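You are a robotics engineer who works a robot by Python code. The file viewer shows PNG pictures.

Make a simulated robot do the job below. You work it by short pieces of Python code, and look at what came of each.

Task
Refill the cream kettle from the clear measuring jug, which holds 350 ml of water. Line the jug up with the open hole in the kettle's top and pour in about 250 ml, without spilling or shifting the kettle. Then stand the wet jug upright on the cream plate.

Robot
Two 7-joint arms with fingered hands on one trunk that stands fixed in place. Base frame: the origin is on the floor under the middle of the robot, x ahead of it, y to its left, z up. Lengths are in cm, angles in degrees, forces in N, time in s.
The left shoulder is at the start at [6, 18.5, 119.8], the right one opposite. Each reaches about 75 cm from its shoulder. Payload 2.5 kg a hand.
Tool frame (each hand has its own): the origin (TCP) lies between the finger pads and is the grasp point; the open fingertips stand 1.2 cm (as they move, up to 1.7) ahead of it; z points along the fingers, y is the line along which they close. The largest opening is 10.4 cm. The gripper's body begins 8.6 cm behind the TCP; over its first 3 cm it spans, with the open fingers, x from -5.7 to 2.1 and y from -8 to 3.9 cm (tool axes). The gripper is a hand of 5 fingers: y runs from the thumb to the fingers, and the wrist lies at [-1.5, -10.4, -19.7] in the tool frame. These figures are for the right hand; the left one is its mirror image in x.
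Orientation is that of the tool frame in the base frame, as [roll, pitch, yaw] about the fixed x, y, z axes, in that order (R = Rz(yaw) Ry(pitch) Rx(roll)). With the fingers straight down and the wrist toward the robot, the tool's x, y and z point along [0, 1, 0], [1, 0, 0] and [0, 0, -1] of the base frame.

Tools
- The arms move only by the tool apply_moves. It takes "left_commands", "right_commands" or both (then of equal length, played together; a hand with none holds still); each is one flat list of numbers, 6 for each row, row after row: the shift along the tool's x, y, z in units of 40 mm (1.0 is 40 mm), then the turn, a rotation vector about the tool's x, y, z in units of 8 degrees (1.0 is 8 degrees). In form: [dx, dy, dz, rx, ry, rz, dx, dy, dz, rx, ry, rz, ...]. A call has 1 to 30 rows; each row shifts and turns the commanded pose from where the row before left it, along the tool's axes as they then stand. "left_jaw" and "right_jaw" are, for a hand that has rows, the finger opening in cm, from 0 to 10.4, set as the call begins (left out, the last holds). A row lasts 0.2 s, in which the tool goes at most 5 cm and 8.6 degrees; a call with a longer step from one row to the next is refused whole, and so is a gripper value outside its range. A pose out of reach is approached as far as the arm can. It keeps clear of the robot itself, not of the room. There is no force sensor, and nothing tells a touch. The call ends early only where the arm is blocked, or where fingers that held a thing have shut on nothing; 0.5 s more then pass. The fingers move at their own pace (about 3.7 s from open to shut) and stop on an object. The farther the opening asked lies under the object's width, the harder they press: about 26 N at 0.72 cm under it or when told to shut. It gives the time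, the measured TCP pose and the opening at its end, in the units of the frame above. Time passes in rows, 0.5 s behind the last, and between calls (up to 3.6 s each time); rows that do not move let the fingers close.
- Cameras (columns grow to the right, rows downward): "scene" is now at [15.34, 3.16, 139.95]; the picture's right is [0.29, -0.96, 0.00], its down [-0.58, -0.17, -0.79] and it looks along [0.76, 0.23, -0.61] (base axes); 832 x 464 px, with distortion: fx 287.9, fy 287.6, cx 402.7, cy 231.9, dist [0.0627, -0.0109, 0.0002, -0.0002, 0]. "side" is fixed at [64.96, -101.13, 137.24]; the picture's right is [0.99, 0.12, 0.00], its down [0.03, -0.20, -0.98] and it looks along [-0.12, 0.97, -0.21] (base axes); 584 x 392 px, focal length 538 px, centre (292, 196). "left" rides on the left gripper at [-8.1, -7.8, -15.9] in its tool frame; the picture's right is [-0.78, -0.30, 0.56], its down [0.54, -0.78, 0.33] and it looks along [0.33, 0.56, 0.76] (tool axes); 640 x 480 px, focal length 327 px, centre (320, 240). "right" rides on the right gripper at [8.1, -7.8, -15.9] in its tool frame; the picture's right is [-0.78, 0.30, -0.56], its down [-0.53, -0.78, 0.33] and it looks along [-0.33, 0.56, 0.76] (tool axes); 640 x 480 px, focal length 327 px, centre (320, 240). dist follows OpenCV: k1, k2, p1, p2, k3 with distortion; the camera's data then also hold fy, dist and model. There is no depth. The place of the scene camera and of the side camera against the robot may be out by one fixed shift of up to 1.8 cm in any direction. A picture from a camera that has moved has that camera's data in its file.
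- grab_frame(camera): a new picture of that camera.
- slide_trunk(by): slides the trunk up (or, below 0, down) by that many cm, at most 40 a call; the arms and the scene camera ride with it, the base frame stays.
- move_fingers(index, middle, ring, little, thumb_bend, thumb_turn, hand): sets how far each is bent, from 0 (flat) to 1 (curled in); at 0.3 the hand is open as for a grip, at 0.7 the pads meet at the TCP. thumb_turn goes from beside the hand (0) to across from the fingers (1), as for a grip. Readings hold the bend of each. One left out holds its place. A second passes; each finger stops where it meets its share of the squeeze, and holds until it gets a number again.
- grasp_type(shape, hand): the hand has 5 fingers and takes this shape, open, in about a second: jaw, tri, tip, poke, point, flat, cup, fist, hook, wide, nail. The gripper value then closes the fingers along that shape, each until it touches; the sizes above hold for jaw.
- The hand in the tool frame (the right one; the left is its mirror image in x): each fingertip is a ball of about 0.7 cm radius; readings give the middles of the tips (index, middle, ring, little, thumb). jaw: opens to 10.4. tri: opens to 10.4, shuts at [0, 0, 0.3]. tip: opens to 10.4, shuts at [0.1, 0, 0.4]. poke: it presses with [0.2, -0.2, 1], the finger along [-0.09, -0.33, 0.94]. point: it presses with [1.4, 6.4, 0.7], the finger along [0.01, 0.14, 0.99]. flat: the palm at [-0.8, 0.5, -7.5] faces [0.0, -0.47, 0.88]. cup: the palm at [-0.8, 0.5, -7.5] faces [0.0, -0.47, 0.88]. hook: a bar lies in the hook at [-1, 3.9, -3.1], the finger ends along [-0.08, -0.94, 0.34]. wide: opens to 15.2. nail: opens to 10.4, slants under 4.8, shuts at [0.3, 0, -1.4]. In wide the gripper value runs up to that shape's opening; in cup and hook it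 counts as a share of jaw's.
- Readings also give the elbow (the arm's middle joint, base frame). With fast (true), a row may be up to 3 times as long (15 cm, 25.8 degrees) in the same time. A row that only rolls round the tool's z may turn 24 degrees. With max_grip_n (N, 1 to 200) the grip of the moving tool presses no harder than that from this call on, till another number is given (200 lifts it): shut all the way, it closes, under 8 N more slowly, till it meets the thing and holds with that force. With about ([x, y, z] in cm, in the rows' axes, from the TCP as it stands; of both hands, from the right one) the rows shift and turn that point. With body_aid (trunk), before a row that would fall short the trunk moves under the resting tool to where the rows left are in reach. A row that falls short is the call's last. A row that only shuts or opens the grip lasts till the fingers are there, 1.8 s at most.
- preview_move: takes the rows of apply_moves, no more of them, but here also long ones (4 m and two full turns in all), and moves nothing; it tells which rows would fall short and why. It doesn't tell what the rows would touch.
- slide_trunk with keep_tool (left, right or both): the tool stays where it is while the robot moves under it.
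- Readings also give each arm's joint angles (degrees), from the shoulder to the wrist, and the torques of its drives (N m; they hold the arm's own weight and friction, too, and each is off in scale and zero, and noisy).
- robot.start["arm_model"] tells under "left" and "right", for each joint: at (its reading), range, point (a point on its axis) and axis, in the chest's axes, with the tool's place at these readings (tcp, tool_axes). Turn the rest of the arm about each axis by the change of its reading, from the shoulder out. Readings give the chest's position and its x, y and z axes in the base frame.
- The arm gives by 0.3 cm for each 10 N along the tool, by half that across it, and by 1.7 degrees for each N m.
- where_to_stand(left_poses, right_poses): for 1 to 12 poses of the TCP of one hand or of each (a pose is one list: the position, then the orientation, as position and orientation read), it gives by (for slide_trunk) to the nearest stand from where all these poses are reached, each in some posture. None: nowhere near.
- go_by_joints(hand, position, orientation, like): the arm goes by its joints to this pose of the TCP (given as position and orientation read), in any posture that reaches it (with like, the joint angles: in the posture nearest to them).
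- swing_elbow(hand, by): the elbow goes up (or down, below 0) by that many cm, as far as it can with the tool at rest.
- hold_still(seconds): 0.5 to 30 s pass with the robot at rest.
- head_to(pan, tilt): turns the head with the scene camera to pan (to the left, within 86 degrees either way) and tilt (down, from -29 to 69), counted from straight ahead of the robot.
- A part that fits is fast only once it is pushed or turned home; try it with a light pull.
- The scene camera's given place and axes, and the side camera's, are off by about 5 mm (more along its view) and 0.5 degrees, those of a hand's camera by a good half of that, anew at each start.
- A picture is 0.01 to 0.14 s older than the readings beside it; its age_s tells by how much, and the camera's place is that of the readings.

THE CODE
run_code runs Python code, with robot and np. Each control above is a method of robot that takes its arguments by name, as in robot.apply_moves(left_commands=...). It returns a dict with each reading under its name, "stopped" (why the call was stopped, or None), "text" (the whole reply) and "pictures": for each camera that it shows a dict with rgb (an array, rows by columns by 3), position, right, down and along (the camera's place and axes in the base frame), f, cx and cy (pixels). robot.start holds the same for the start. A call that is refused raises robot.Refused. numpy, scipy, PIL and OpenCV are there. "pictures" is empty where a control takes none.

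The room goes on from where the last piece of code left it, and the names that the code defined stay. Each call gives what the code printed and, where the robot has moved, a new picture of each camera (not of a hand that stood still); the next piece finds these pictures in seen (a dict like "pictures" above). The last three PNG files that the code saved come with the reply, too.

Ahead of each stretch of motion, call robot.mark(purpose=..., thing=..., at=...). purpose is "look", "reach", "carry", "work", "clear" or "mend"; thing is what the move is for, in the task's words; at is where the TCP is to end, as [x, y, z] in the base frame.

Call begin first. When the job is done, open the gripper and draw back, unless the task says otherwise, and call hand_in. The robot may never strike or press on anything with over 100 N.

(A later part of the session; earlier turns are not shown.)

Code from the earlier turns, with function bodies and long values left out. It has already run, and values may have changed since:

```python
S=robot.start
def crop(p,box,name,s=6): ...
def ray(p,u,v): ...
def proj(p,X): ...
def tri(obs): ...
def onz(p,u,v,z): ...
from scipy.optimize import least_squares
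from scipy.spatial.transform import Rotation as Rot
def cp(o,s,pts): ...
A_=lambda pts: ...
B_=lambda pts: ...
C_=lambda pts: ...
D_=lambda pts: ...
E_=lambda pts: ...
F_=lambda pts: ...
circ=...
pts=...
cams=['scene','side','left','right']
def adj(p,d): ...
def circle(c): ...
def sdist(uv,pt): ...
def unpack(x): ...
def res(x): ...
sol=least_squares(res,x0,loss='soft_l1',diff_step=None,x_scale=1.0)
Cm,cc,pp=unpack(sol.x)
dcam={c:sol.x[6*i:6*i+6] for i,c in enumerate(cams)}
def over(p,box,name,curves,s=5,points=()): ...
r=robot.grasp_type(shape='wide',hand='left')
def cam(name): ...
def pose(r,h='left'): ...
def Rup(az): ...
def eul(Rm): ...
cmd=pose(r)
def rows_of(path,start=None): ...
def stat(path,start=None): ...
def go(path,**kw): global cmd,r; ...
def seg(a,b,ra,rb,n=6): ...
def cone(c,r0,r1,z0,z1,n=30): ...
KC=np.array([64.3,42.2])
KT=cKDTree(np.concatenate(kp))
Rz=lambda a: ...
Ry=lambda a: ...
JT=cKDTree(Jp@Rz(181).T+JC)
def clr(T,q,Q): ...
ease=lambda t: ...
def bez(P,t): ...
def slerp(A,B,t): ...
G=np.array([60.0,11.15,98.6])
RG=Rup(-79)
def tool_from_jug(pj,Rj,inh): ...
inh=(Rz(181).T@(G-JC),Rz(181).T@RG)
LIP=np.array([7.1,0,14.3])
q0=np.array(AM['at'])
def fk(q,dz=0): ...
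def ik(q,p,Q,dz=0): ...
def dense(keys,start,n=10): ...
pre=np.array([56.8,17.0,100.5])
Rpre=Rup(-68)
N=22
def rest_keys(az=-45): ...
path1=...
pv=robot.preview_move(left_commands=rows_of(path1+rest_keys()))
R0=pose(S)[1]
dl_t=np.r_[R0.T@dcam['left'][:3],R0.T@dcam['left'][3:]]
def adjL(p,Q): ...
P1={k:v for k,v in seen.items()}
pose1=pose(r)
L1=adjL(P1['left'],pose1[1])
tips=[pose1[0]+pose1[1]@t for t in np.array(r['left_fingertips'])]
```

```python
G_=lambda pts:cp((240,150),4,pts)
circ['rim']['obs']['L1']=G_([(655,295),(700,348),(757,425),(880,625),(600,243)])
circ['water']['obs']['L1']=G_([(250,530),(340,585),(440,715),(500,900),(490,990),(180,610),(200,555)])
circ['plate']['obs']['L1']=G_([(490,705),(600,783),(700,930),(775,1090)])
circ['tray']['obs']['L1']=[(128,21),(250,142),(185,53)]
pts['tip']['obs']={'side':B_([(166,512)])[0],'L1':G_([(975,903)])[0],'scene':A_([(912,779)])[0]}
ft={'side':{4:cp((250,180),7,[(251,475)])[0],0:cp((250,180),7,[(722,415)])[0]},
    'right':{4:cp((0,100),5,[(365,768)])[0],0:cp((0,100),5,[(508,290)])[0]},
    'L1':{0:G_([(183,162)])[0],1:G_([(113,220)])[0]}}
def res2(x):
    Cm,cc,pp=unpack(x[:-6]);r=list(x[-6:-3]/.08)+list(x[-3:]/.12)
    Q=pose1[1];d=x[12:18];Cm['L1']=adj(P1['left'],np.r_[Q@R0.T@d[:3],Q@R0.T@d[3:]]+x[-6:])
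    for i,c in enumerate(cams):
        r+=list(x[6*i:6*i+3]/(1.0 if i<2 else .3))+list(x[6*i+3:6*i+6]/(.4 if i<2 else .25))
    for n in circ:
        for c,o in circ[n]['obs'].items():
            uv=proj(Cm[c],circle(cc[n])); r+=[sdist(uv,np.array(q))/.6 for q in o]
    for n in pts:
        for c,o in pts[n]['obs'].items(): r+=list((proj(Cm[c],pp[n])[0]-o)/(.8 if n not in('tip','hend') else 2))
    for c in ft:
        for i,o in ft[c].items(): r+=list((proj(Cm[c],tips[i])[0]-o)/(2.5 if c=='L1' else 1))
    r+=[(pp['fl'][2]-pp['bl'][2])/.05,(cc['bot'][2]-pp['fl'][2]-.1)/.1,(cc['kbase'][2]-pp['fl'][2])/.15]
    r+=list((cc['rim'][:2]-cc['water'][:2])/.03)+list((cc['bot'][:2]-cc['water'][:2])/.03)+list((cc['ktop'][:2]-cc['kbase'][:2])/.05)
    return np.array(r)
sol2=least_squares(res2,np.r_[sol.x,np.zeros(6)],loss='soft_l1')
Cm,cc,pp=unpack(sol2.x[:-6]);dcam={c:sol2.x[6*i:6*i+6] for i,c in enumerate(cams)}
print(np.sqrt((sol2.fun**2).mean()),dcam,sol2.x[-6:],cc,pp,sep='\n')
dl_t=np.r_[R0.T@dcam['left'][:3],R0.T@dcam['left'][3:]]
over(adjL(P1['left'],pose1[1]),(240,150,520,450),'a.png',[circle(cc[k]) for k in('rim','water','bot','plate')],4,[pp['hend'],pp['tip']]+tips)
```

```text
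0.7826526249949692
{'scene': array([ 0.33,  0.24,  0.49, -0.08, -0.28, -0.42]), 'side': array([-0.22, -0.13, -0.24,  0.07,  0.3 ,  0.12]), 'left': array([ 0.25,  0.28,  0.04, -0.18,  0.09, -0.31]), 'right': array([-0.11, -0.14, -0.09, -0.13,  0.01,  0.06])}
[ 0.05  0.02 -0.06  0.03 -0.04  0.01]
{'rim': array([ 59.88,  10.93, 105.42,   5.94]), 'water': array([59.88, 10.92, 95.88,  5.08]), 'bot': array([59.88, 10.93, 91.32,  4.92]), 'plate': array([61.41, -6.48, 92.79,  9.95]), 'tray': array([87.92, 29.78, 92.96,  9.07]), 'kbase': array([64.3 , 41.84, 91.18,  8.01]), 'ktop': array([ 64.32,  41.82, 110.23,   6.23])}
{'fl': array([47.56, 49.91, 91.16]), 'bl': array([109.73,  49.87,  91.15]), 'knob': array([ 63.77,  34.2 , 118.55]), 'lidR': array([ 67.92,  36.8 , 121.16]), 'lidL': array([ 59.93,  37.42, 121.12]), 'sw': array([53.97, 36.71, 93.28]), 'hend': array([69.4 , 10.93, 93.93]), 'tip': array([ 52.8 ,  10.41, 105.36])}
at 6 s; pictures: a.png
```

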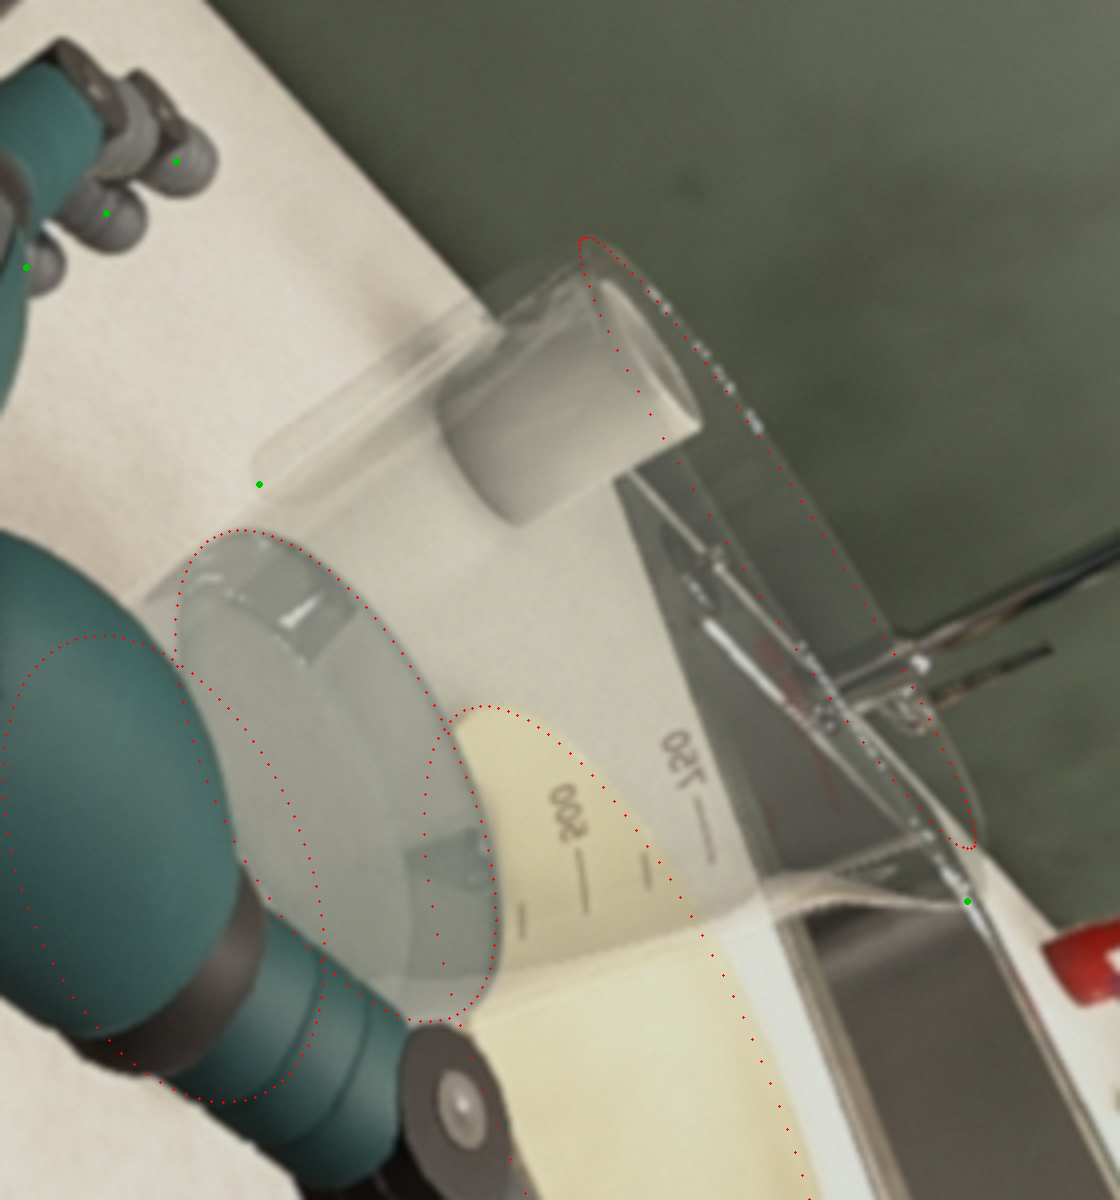

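```python
JC=np.array([59.88,10.93,91.15]);KC=np.array([64.31,41.83])
print('handle',onz(Cm['right'],*C_([(488,165)])[0],104.3),onz(Cm['scene'],*A_([(975,550)])[0],104.3),onz(Cm['left'],*E_([(210,355)])[0],104.3))
G=np.array([59.95,10.87,98.85]);RG=Rup(-80)
path2=[(bez([pre,[59,14.6,99.0],G],ease(t)),slerp(Rpre,RG,ease(t))) for t in np.arange(1,9)/8]
go(path2,left_jaw=14.0)
def snap():
    global pz
    pz=pose(r)
    return {'left':adjL(robot.grab_frame(camera='left')['pictures']['left'],pz[1]),**{c:adj(robot.grab_frame(camera=c)['pictures'][c],dcam[c]) for c in('scene','side','right')}}
P2=snap();pose2=pz
cv=[circle(cc[k]) for k in('rim','water','bot')]
over(P2['left'],(160,120,520,480),'a.png',cv,3)
over(P2['side'],(270,200,400,320),'b.png',cv,7)
over(P2['right'],(40,130,220,300),'c.png',cv,6)
```

```text
handle [ 67.26  10.96 104.3 ] [ 67.59  10.92 104.3 ] [ 67.25  10.98 104.3 ]
stopped: None | t 8.2 pos [59.87 10.84 98.72] err [-0.08 -0.03 -0.13] rot err [-0.25 -0.17 -0.  ]
left_grip_width 13.99
left_bend [0.19, 0.2, 0.18, 0.06, 0.0, 1.0]
left_fingertips [[-0.63, 7.73, -0.91], [1.08, 7.64, -0.8], [2.82, 7.85, -1.22], [4.51, 7.27, -3.31], [-0.12, -7.79, -0.91]]
left_joint angles [29.1, 13.3, 1.8, 63.5, 98.3, -50.6, 4.2]
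left_joint torques [9.96, 2.24, 0.88, 4.83, 0.84, 0.08, -0.03]
left_elbow [20.58, 24.83, 97.99]
chest position [0.44, 0.12, 119.79]
at 8 s; pictures: scene, left, side, a.png, b.png, c.png
```

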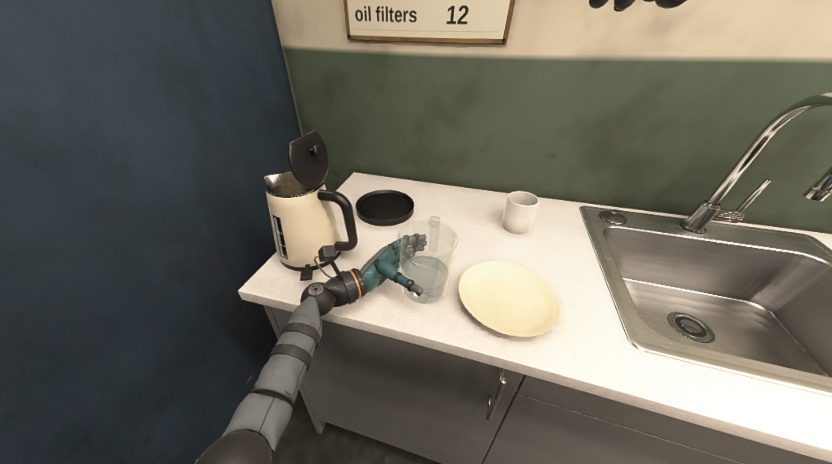

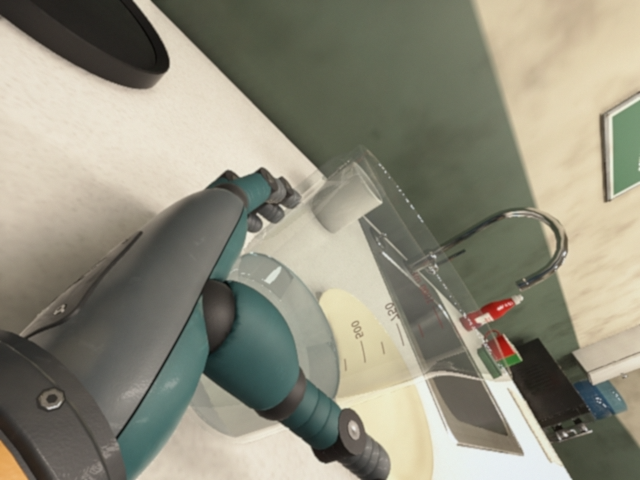

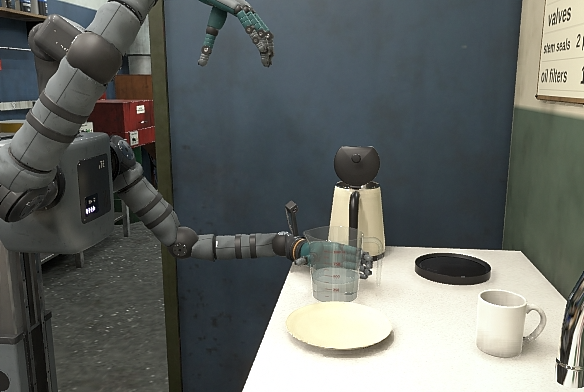

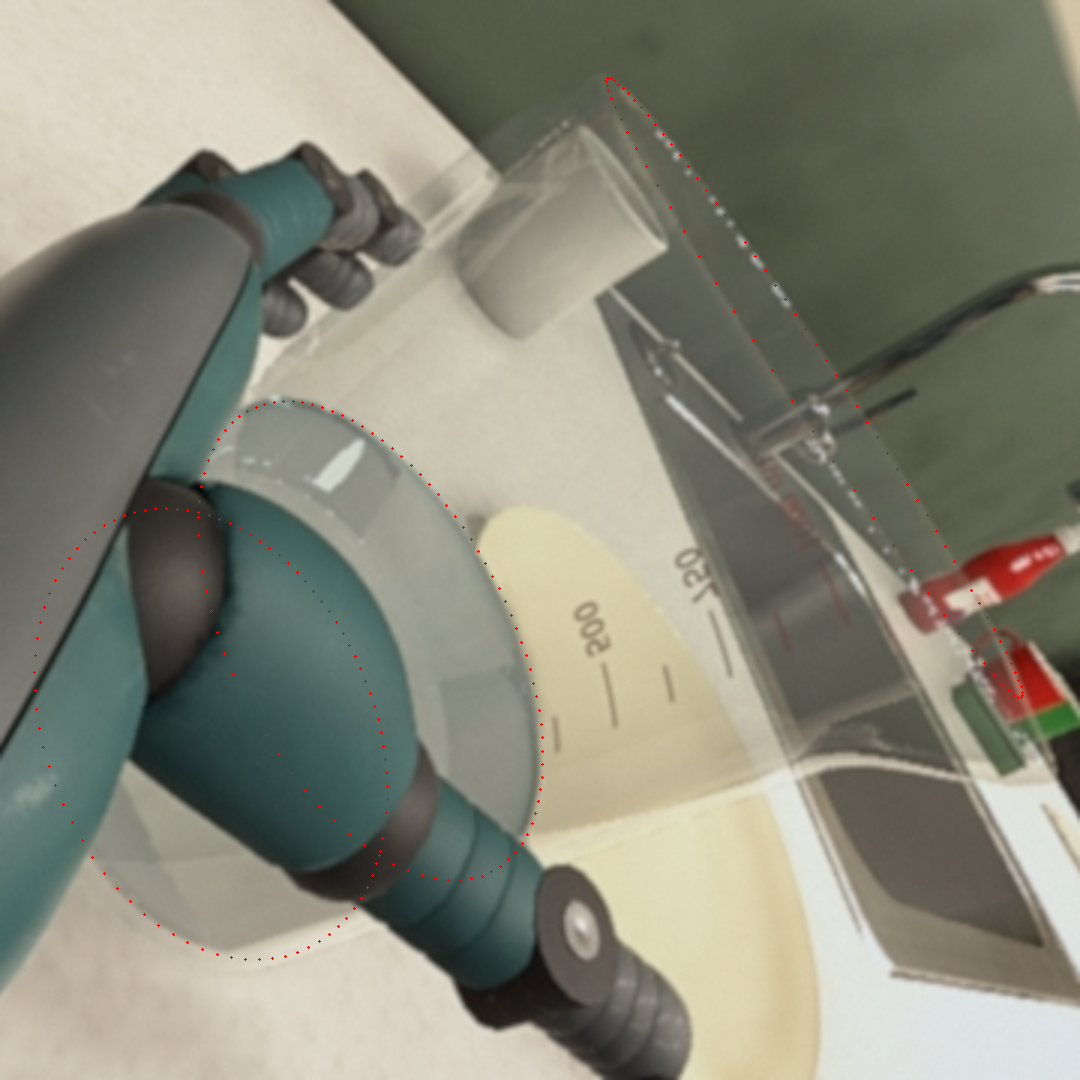

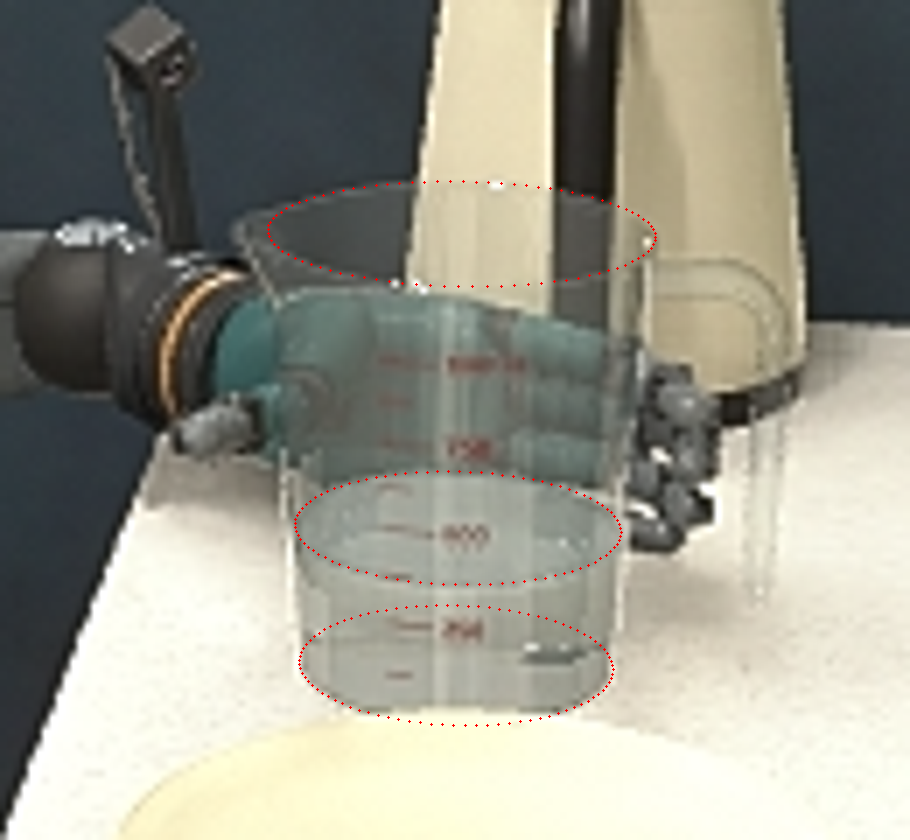

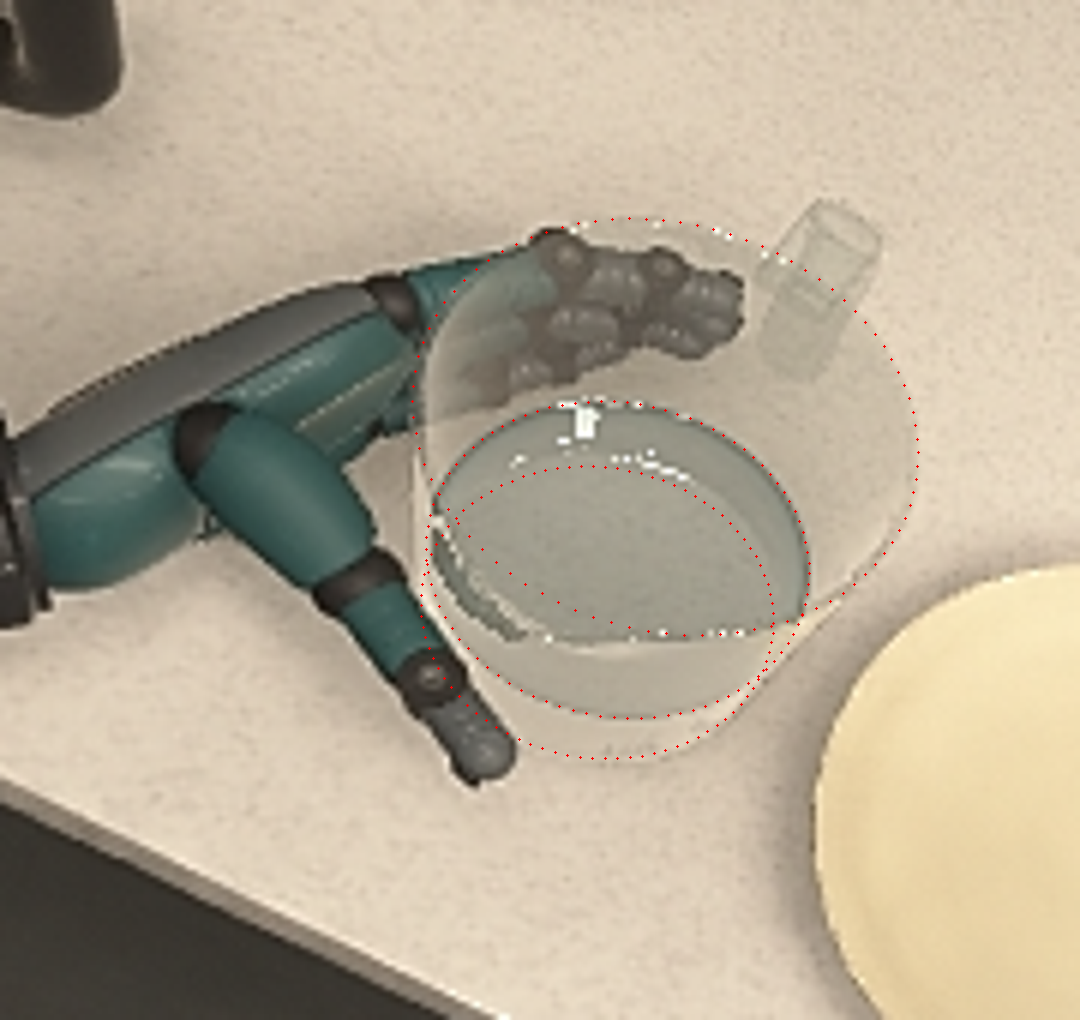

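```python
go([cmd],left_jaw=0.0)
P3=snap();pose3=pz
over(P3['left'],(160,120,520,480),'a.png',cv,3)
over(P3['side'],(270,200,400,320),'b.png',cv,7)
over(P3['right'],(40,130,220,300),'c.png',cv,6)
```

```text
stopped: None | t 10.5 pos [59.86 10.87 98.69] err [-0.09  0.   -0.16] rot err [-0.18 -0.24 -0.1 ]
left_grip_width 10.98
left_bend [0.31, 0.31, 0.32, 0.35, 0.38, 0.96]
left_fingertips [[-0.65, 6.01, 0.12], [1.04, 5.82, 0.38], [2.84, 5.67, -0.07], [4.31, 5.28, -1.62], [-0.21, -6.66, -0.04]]
left_joint angles [29.1, 13.2, 1.9, 63.4, 98.4, -50.7, 3.8]
left_joint torques [10.12, 1.43, 1.43, 5.08, 0.99, 0.23, 0.04]
left_elbow [20.43, 24.63, 97.95]
chest position [0.44, 0.12, 119.79]
at 11 s; pictures: scene, left, side, a.png, b.png, c.png
```

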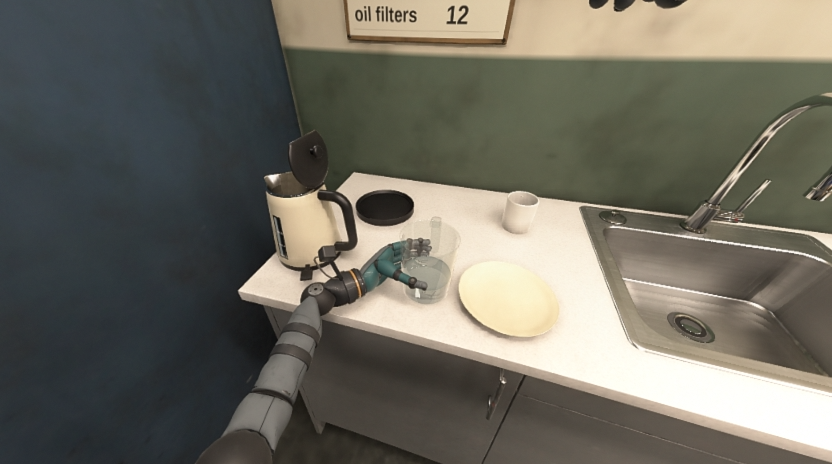

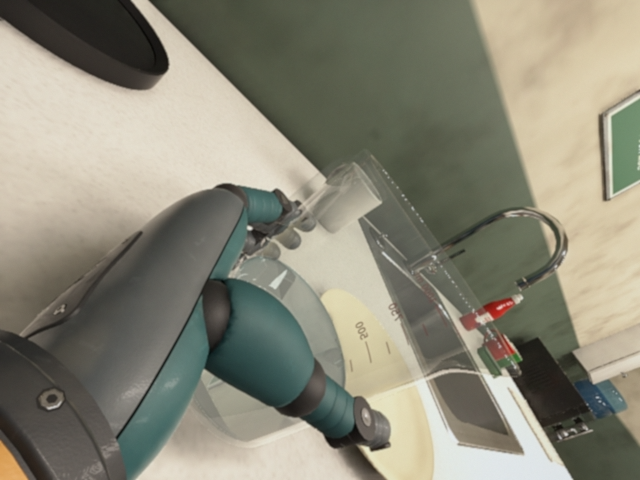

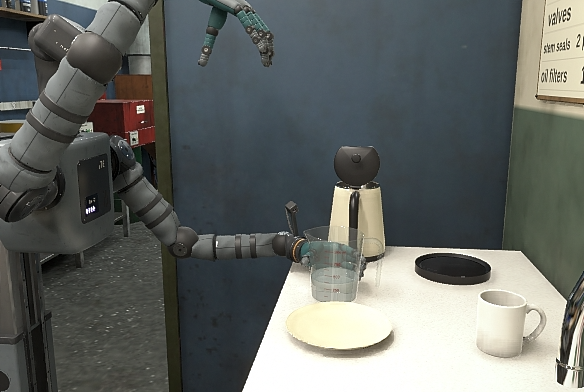

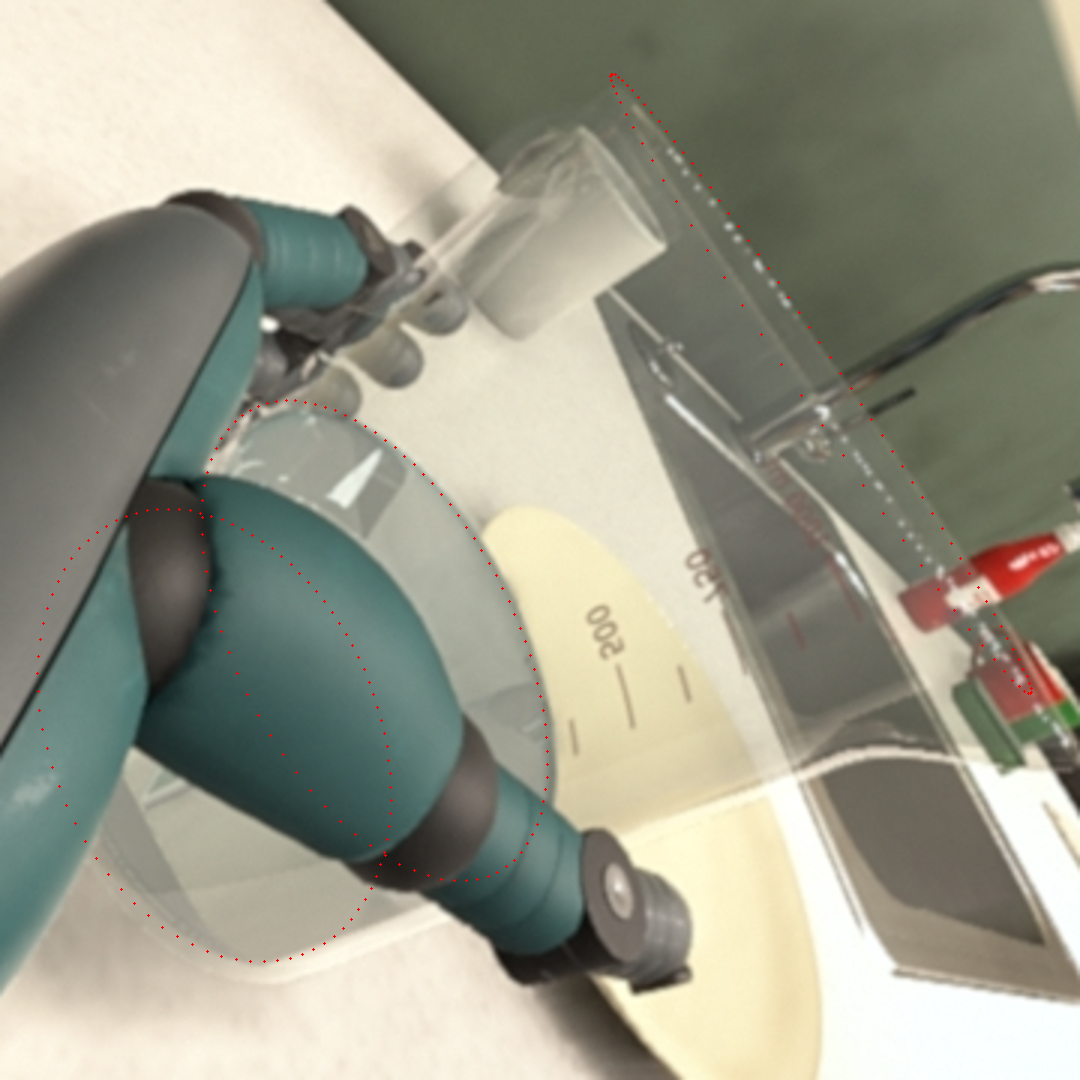

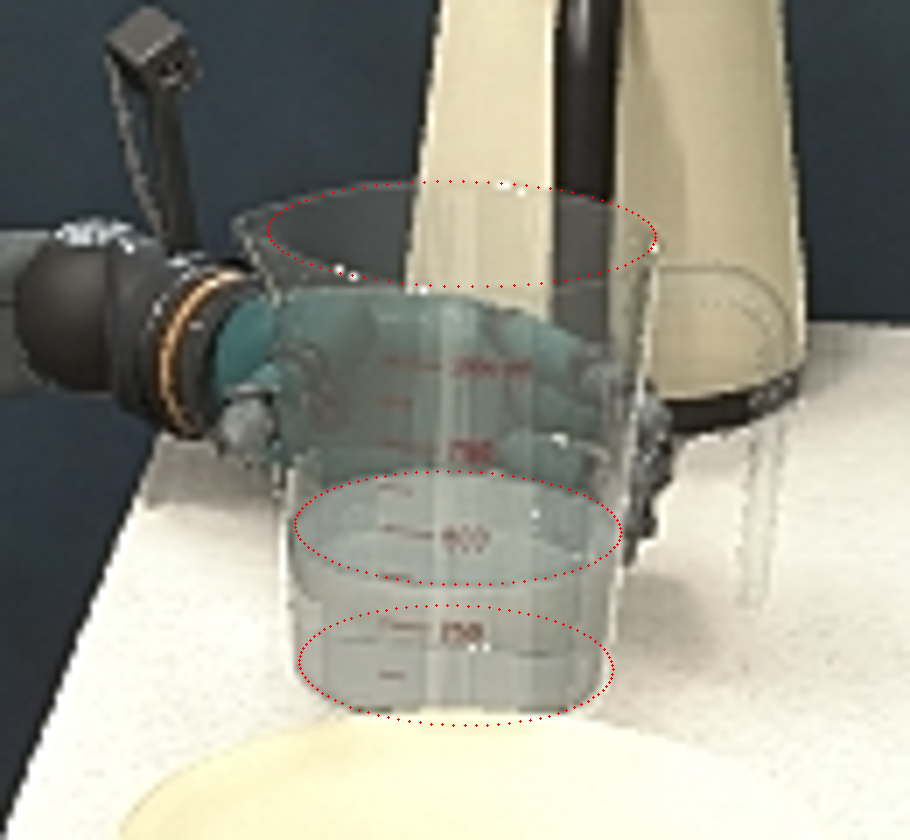

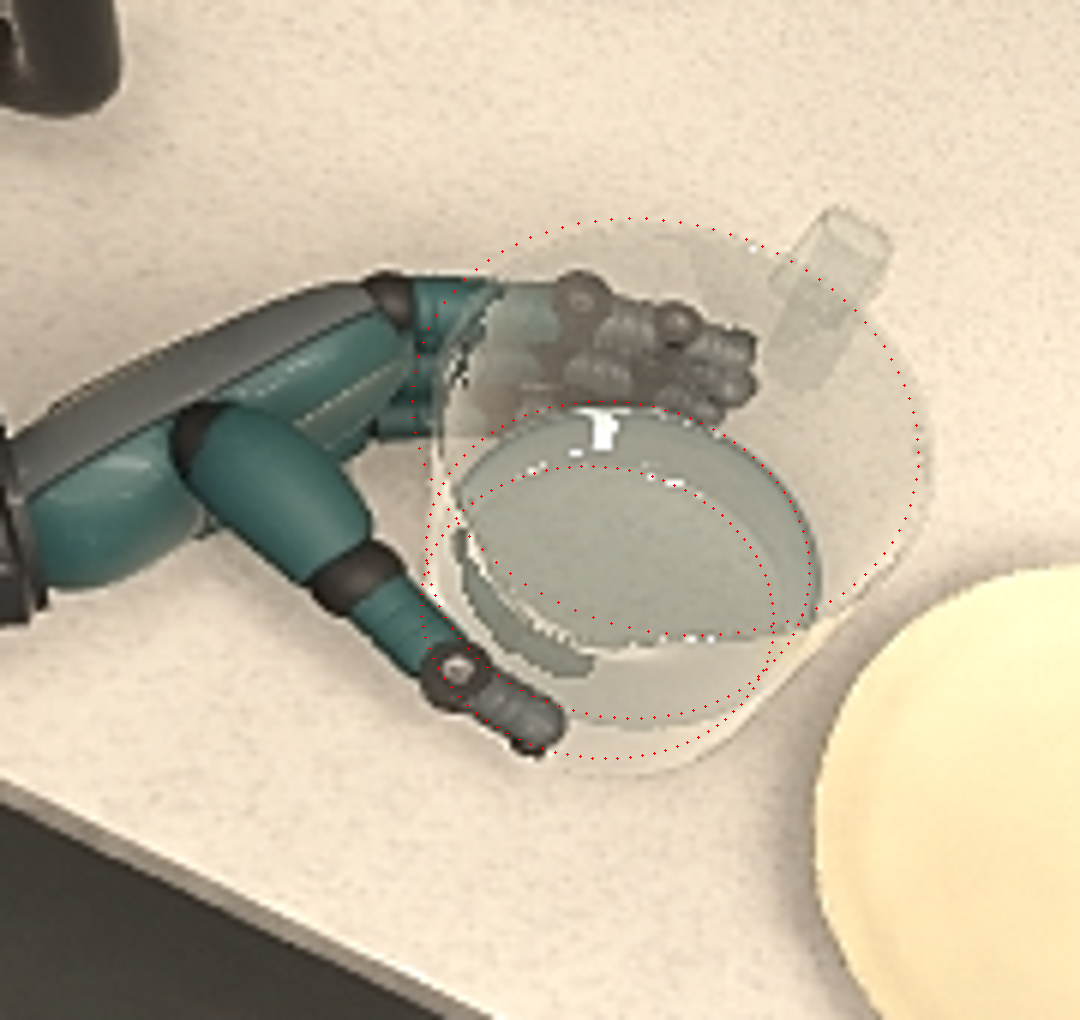

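```python
robot.mark(purpose="carry",thing="clear measuring jug",at=[55.0,49.5,117.0])
a=cmd[0].copy()
go([(bez([a,a+[0,0,2.5],a+[-0.6,0,4.5]],ease(t)),RG) for t in np.arange(1,7)/6])
P4=snap();pose4=pz
cv4=[c+(pose4[0]-pose3[0]) for c in cv]
over(P4['left'],(160,120,540,480),'a.png',cv4,3)
over(P4['side'],(270,180,400,320),'b.png',cv4,7)
over(P4['right'],(30,130,220,300),'c.png',cv4,6)
```

```text
stopped: None | t 12.1 pos [ 59.29  10.94 103.21] err [-0.06  0.07 -0.14] rot err [-0.09 -0.05 -0.  ]
left_grip_width 11.06
left_bend [0.33, 0.32, 0.33, 0.35, 0.14, 0.97]
left_fingertips [[-0.48, 5.82, 0.26], [1.04, 5.62, 0.36], [2.8, 5.59, 0.04], [4.31, 5.28, -1.62], [0.04, -6.91, -0.21]]
left_joint angles [28.1, 16.5, -0.4, 74.8, 93.4, -48.4, 17.6]
left_joint torques [12.81, 1.95, 2.61, 6.28, 1.79, 0.67, 0.12]
left_elbow [20.17, 26.24, 97.66]
chest position [0.53, 0.12, 119.83]
at 12 s; pictures: scene, left, side, a.png, b.png, c.png
```

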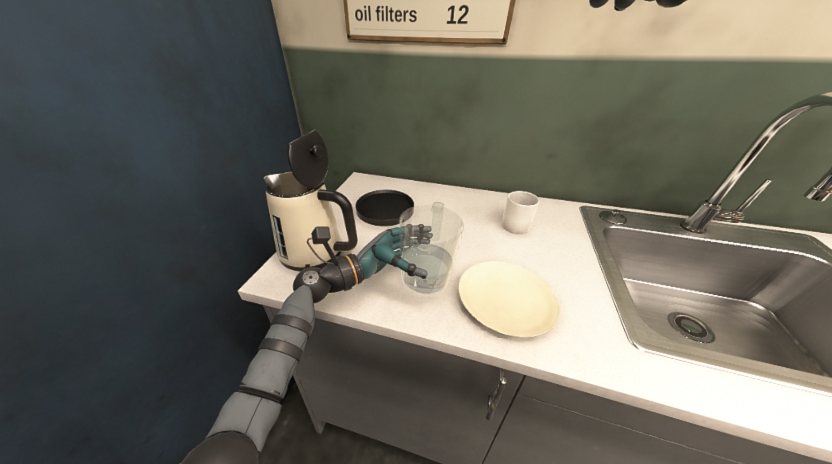

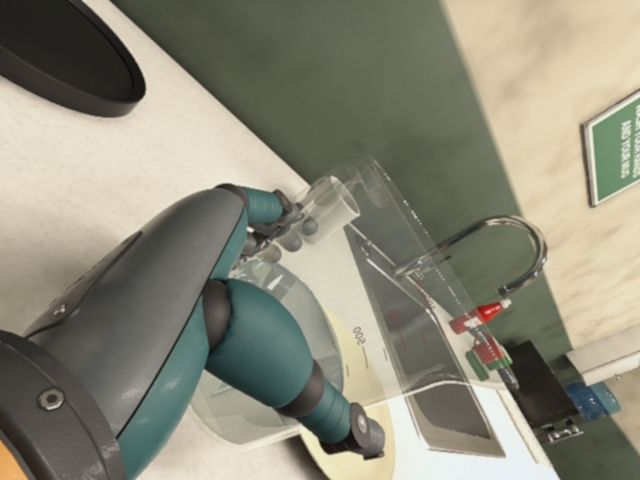

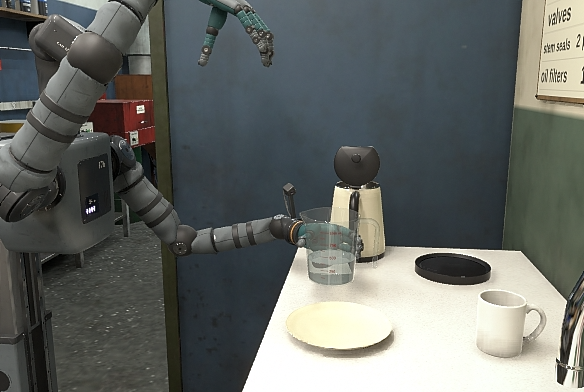

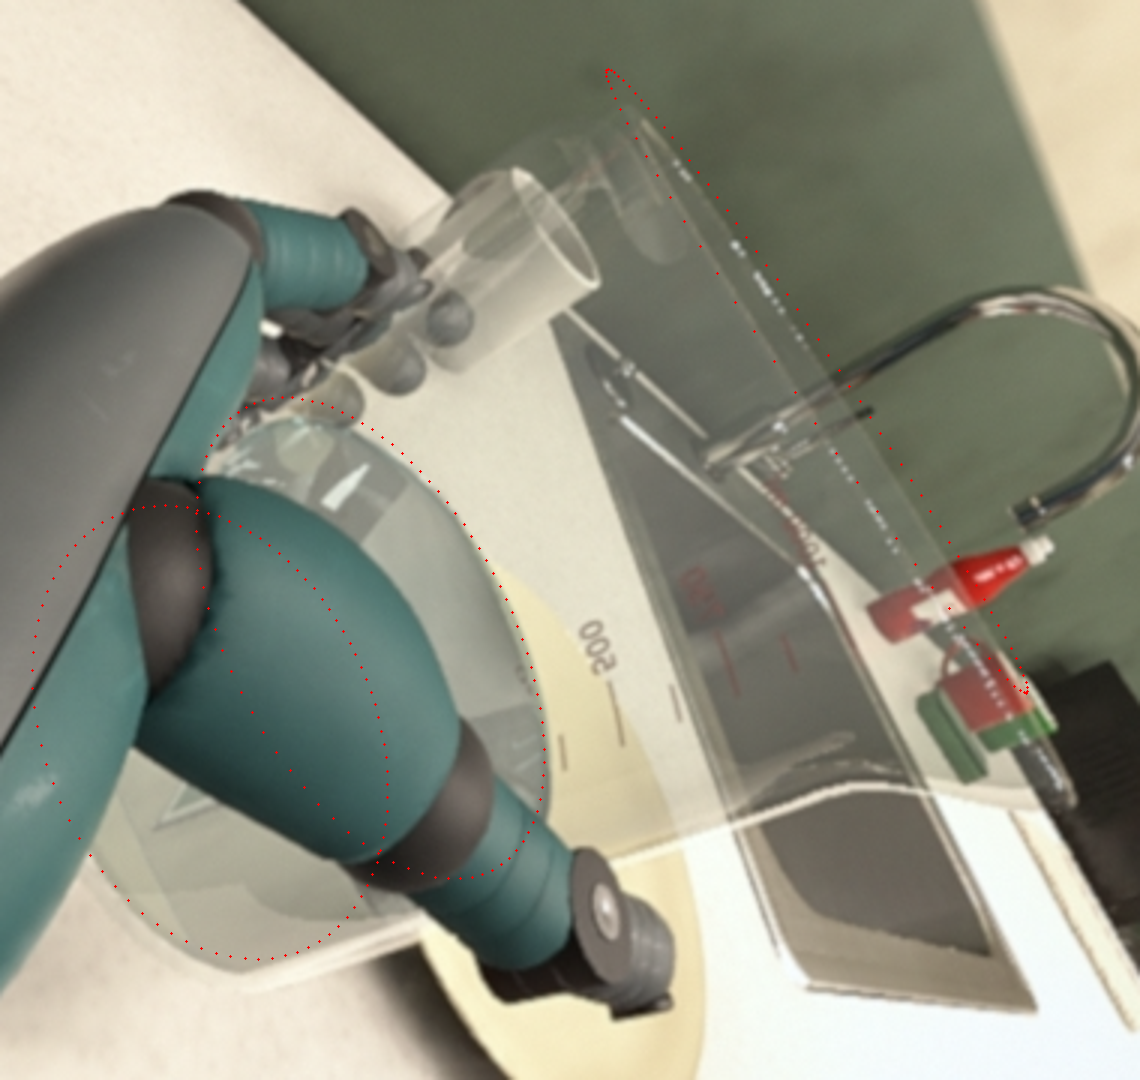

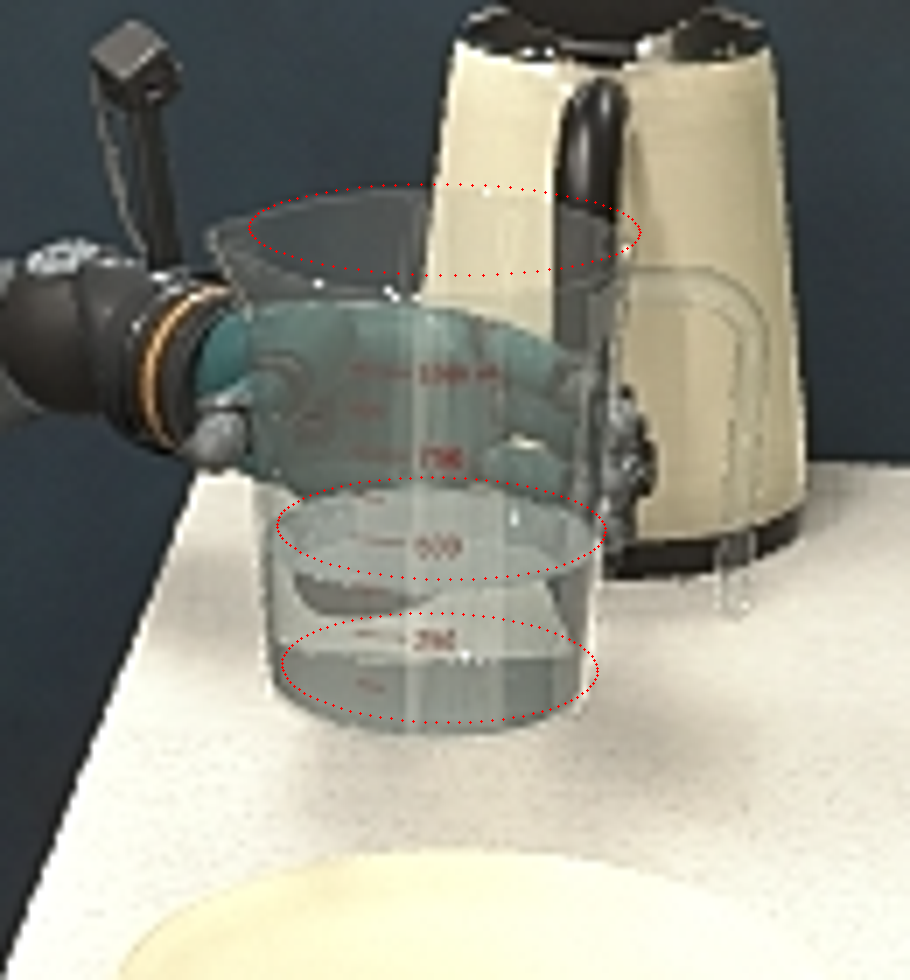

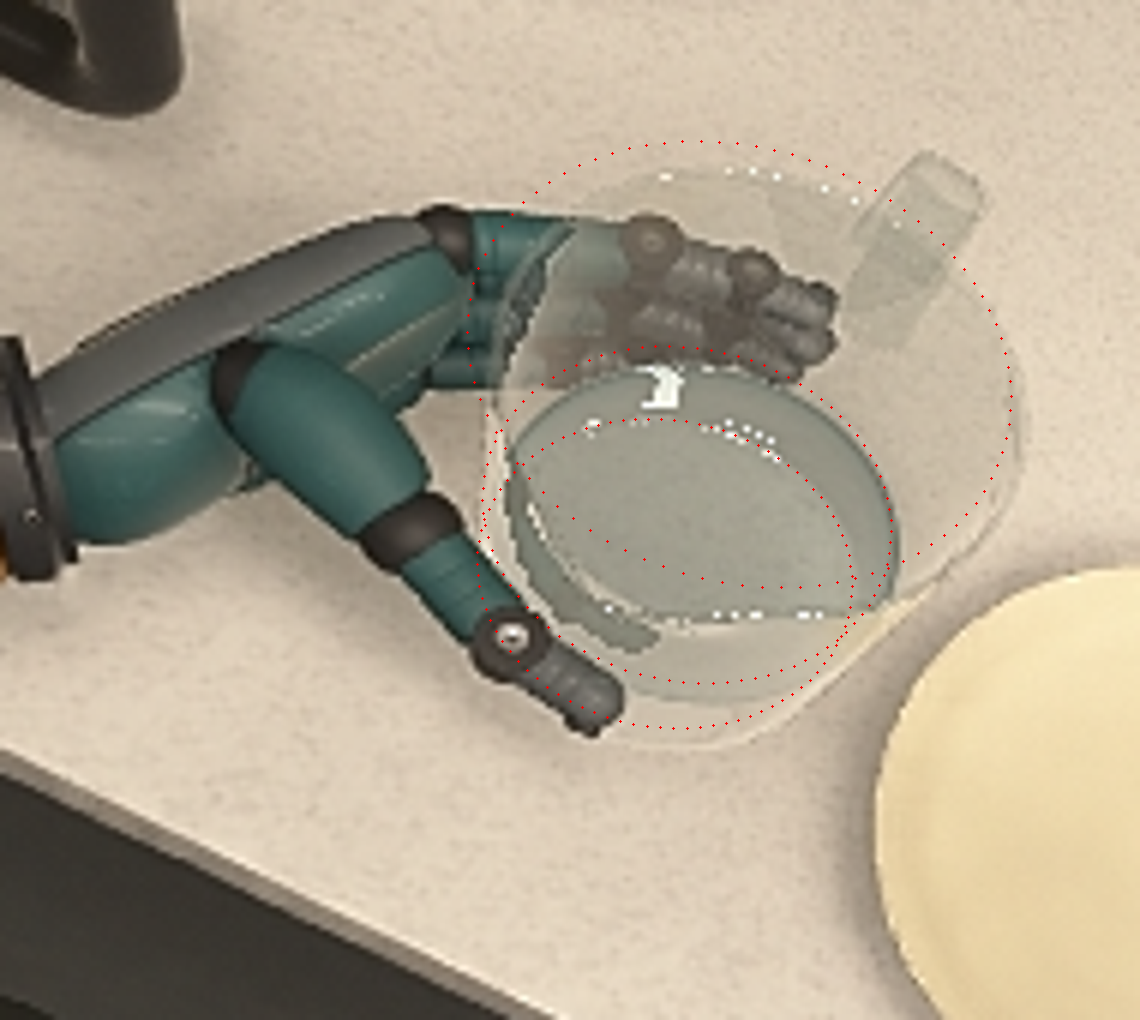

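```python
Lc=lambda pts:cp((160,120),3,pts)
rout=lambda z:4.93+z*(5.94-4.93)/14.27
RJ0=Rz(180)
def hit_wall(p,u,v,pj,Rj,far=True,rf=rout):
    o,d=ray(p,u,v);o=Rj.T@(o-pj);d=Rj.T@d
    t=np.linspace(0,200,40001);X=o+t[:,None]*d;ins=np.where(np.hypot(X[:,0],X[:,1])<rf(X[:,2]))[0]
    return X[ins[-1] if far else ins[0]]
mk={'375a':(555,717),'375b':(558,753),'500a':(603,662),'500b':(616,727),'625a':(665,666),'625b':(673,702),'750a':(711,612),'750b':(732,676),'875a':(777,613),'875b':(790,647),'1000a':(820,563),'1000b':(848,624)}
MK={k:hit_wall(P2['left'],*Lc([v])[0],JC,RJ0) for k,v in mk.items()};print(MK)
print('side marks',[hit_wall(P2['side'],*cp((270,200),7,[v])[0],JC,RJ0,False) for v in[(400,675),(410,625),(398,576),(408,531),(408,445),(408,362)]])
# spout profile in the plane y=0
def on_plane(p,u,v,pj,Rj):
    o,d=ray(p,u,v);o=Rj.T@(o-pj);d=Rj.T@d;return o-d*o[1]/d[1]
print('profile',[on_plane(P2['left'],*q,JC,RJ0) for q in Lc([(860,762),(910,765),(960,775),(1040,780)])])
print('profile side',[on_plane(Cm['side'],*q,JC,RJ0) for q in B_([(165,512),(180,540),(192,566),(199,620),(208,720)])])
JM={'rim':circle([0,0,14.27,5.94]),'bot':circle([0,0,0.15,4.92])};MK['tip']=np.array([7.1,0,14.25]);MK['hend']=np.array([-9.55,0,2.7]);MK['htop']=np.array([-7.4,0,13.15])
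def fitjug(P,pt,cu,pj,Rj,w=None):
    def f(x):
        Q=Rot.from_rotvec(np.radians(x[3:])).as_matrix()@Rj;q=pj+x[:3];o=list(x[:3]/2)+list(x[3:]/8)
        for c,k,uv,s in pt:o+=list((proj(P[c],q+Q@MK[k])[0]-uv)/s)
        for c,k,us,s in cu:
            U=proj(P[c],JM[k]@Q.T+q);o+=[sdist(U,np.array(u))/s for u in us]
        return o
    s=least_squares(f,np.zeros(6),loss='soft_l1');x=s.x;print('rms',np.sqrt((s.fun**2).mean()))
    return pj+x[:3],Rot.from_rotvec(np.radians(x[3:])).as_matrix()@Rj
m4={'375a':(561,734),'375b':(565,771),'500a':(610,681),'500b':(624,747),'625a':(672,685),'625b':(681,722),'750a':(718,632),'750b':(740,696),'875a':(784,634),'875b':(797,668)}
Sc=lambda p:cp((270,180),7,p);Rc=lambda p:cp((30,130),6,p)
pj4,Rj4=fitjug(P4,[('left',k,Lc([v])[0],.7) for k,v in m4.items()]+[('side','tip',Sc([(207,236)])[0],.7),('side','hend',Sc([(734,615)])[0],1),('right','htop',Rc([(922,200)])[0],1.5),('left','tip',Lc([(1070,803)])[0],3)],
 [('right','rim',Rc([(667,176),(752,171),(855,201),(1022,430),(985,535),(810,616),(495,400)]),.6),('right','bot',Rc([(700,749),(780,725)]),1),('side','bot',Sc([(430,737),(330,722),(530,725)]),.6),('side','rim',Sc([(487,190),(395,295),(318,285),(631,245)]),.6),('left','rim',Lc([(683,172),(738,247),(770,291),(800,338),(835,452),(885,530)]),1),('left','bot',Lc([(255,991),(150,945)]),1.5)],JC+(pose4[0]-pose3[0]),RJ0)
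print(pj4,np.degrees(Rot.from_matrix(Rj4@RJ0.T).as_rotvec()))
inh=(Rj4.T@(pose4[0]-pj4),Rj4.T@pose4[1]);print(inh)
P5=snap()
crop(P5['left'],(160,120,540,480),'a.png',3)
```

```text
{'375a': array([1.12, 5.16, 5.01]), '375b': array([2.02, 4.88, 4.99]), '500a': array([0.38, 5.37, 6.48]), '500b': array([2.03, 4.99, 6.48]), '625a': array([1.15, 5.37, 7.89]), '625b': array([2.06, 5.08, 7.89]), '750a': array([0.43, 5.57, 9.28]), '750b': array([2.09, 5.18, 9.29]), '875a': array([ 1.15,  5.56, 10.63]), '875b': array([ 2.04,  5.3 , 10.64]), '1000a': array([ 0.52,  5.75, 11.89]), '1000b': array([ 2.12,  5.36, 11.9 ])}
side marks [array([1.48, 4.82, 1.67]), array([1.18, 5.03, 3.37]), array([1.56, 5.04, 4.92]), array([1.26, 5.24, 6.43]), array([1.27, 5.43, 9.19]), array([ 1.28,  5.62, 11.82])]
profile [array([ 6.1 ,  0.  , 12.13]), array([ 6.38,  0.  , 12.72]), array([ 6.72,  0.  , 13.23]), array([ 7.12,  0.  , 14.07])]
profile side [array([ 7.13,  0.  , 14.21]), array([ 6.47,  0.  , 12.97]), array([ 5.95,  0.  , 11.81]), array([5.64, 0.  , 9.36]), array([5.23, 0.  , 4.78])]
rms 0.6311990209430166
[58.96 10.62 95.49] [1.08 0.43 0.27]
(array([-0.28, -0.47,  7.71]), array([[-0.01, -0.99, -0.17],
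       [ 0.02, -0.17,  0.99],
       [-1.  ,  0.  ,  0.02]]))
at 12 s; pictures: a.png
```

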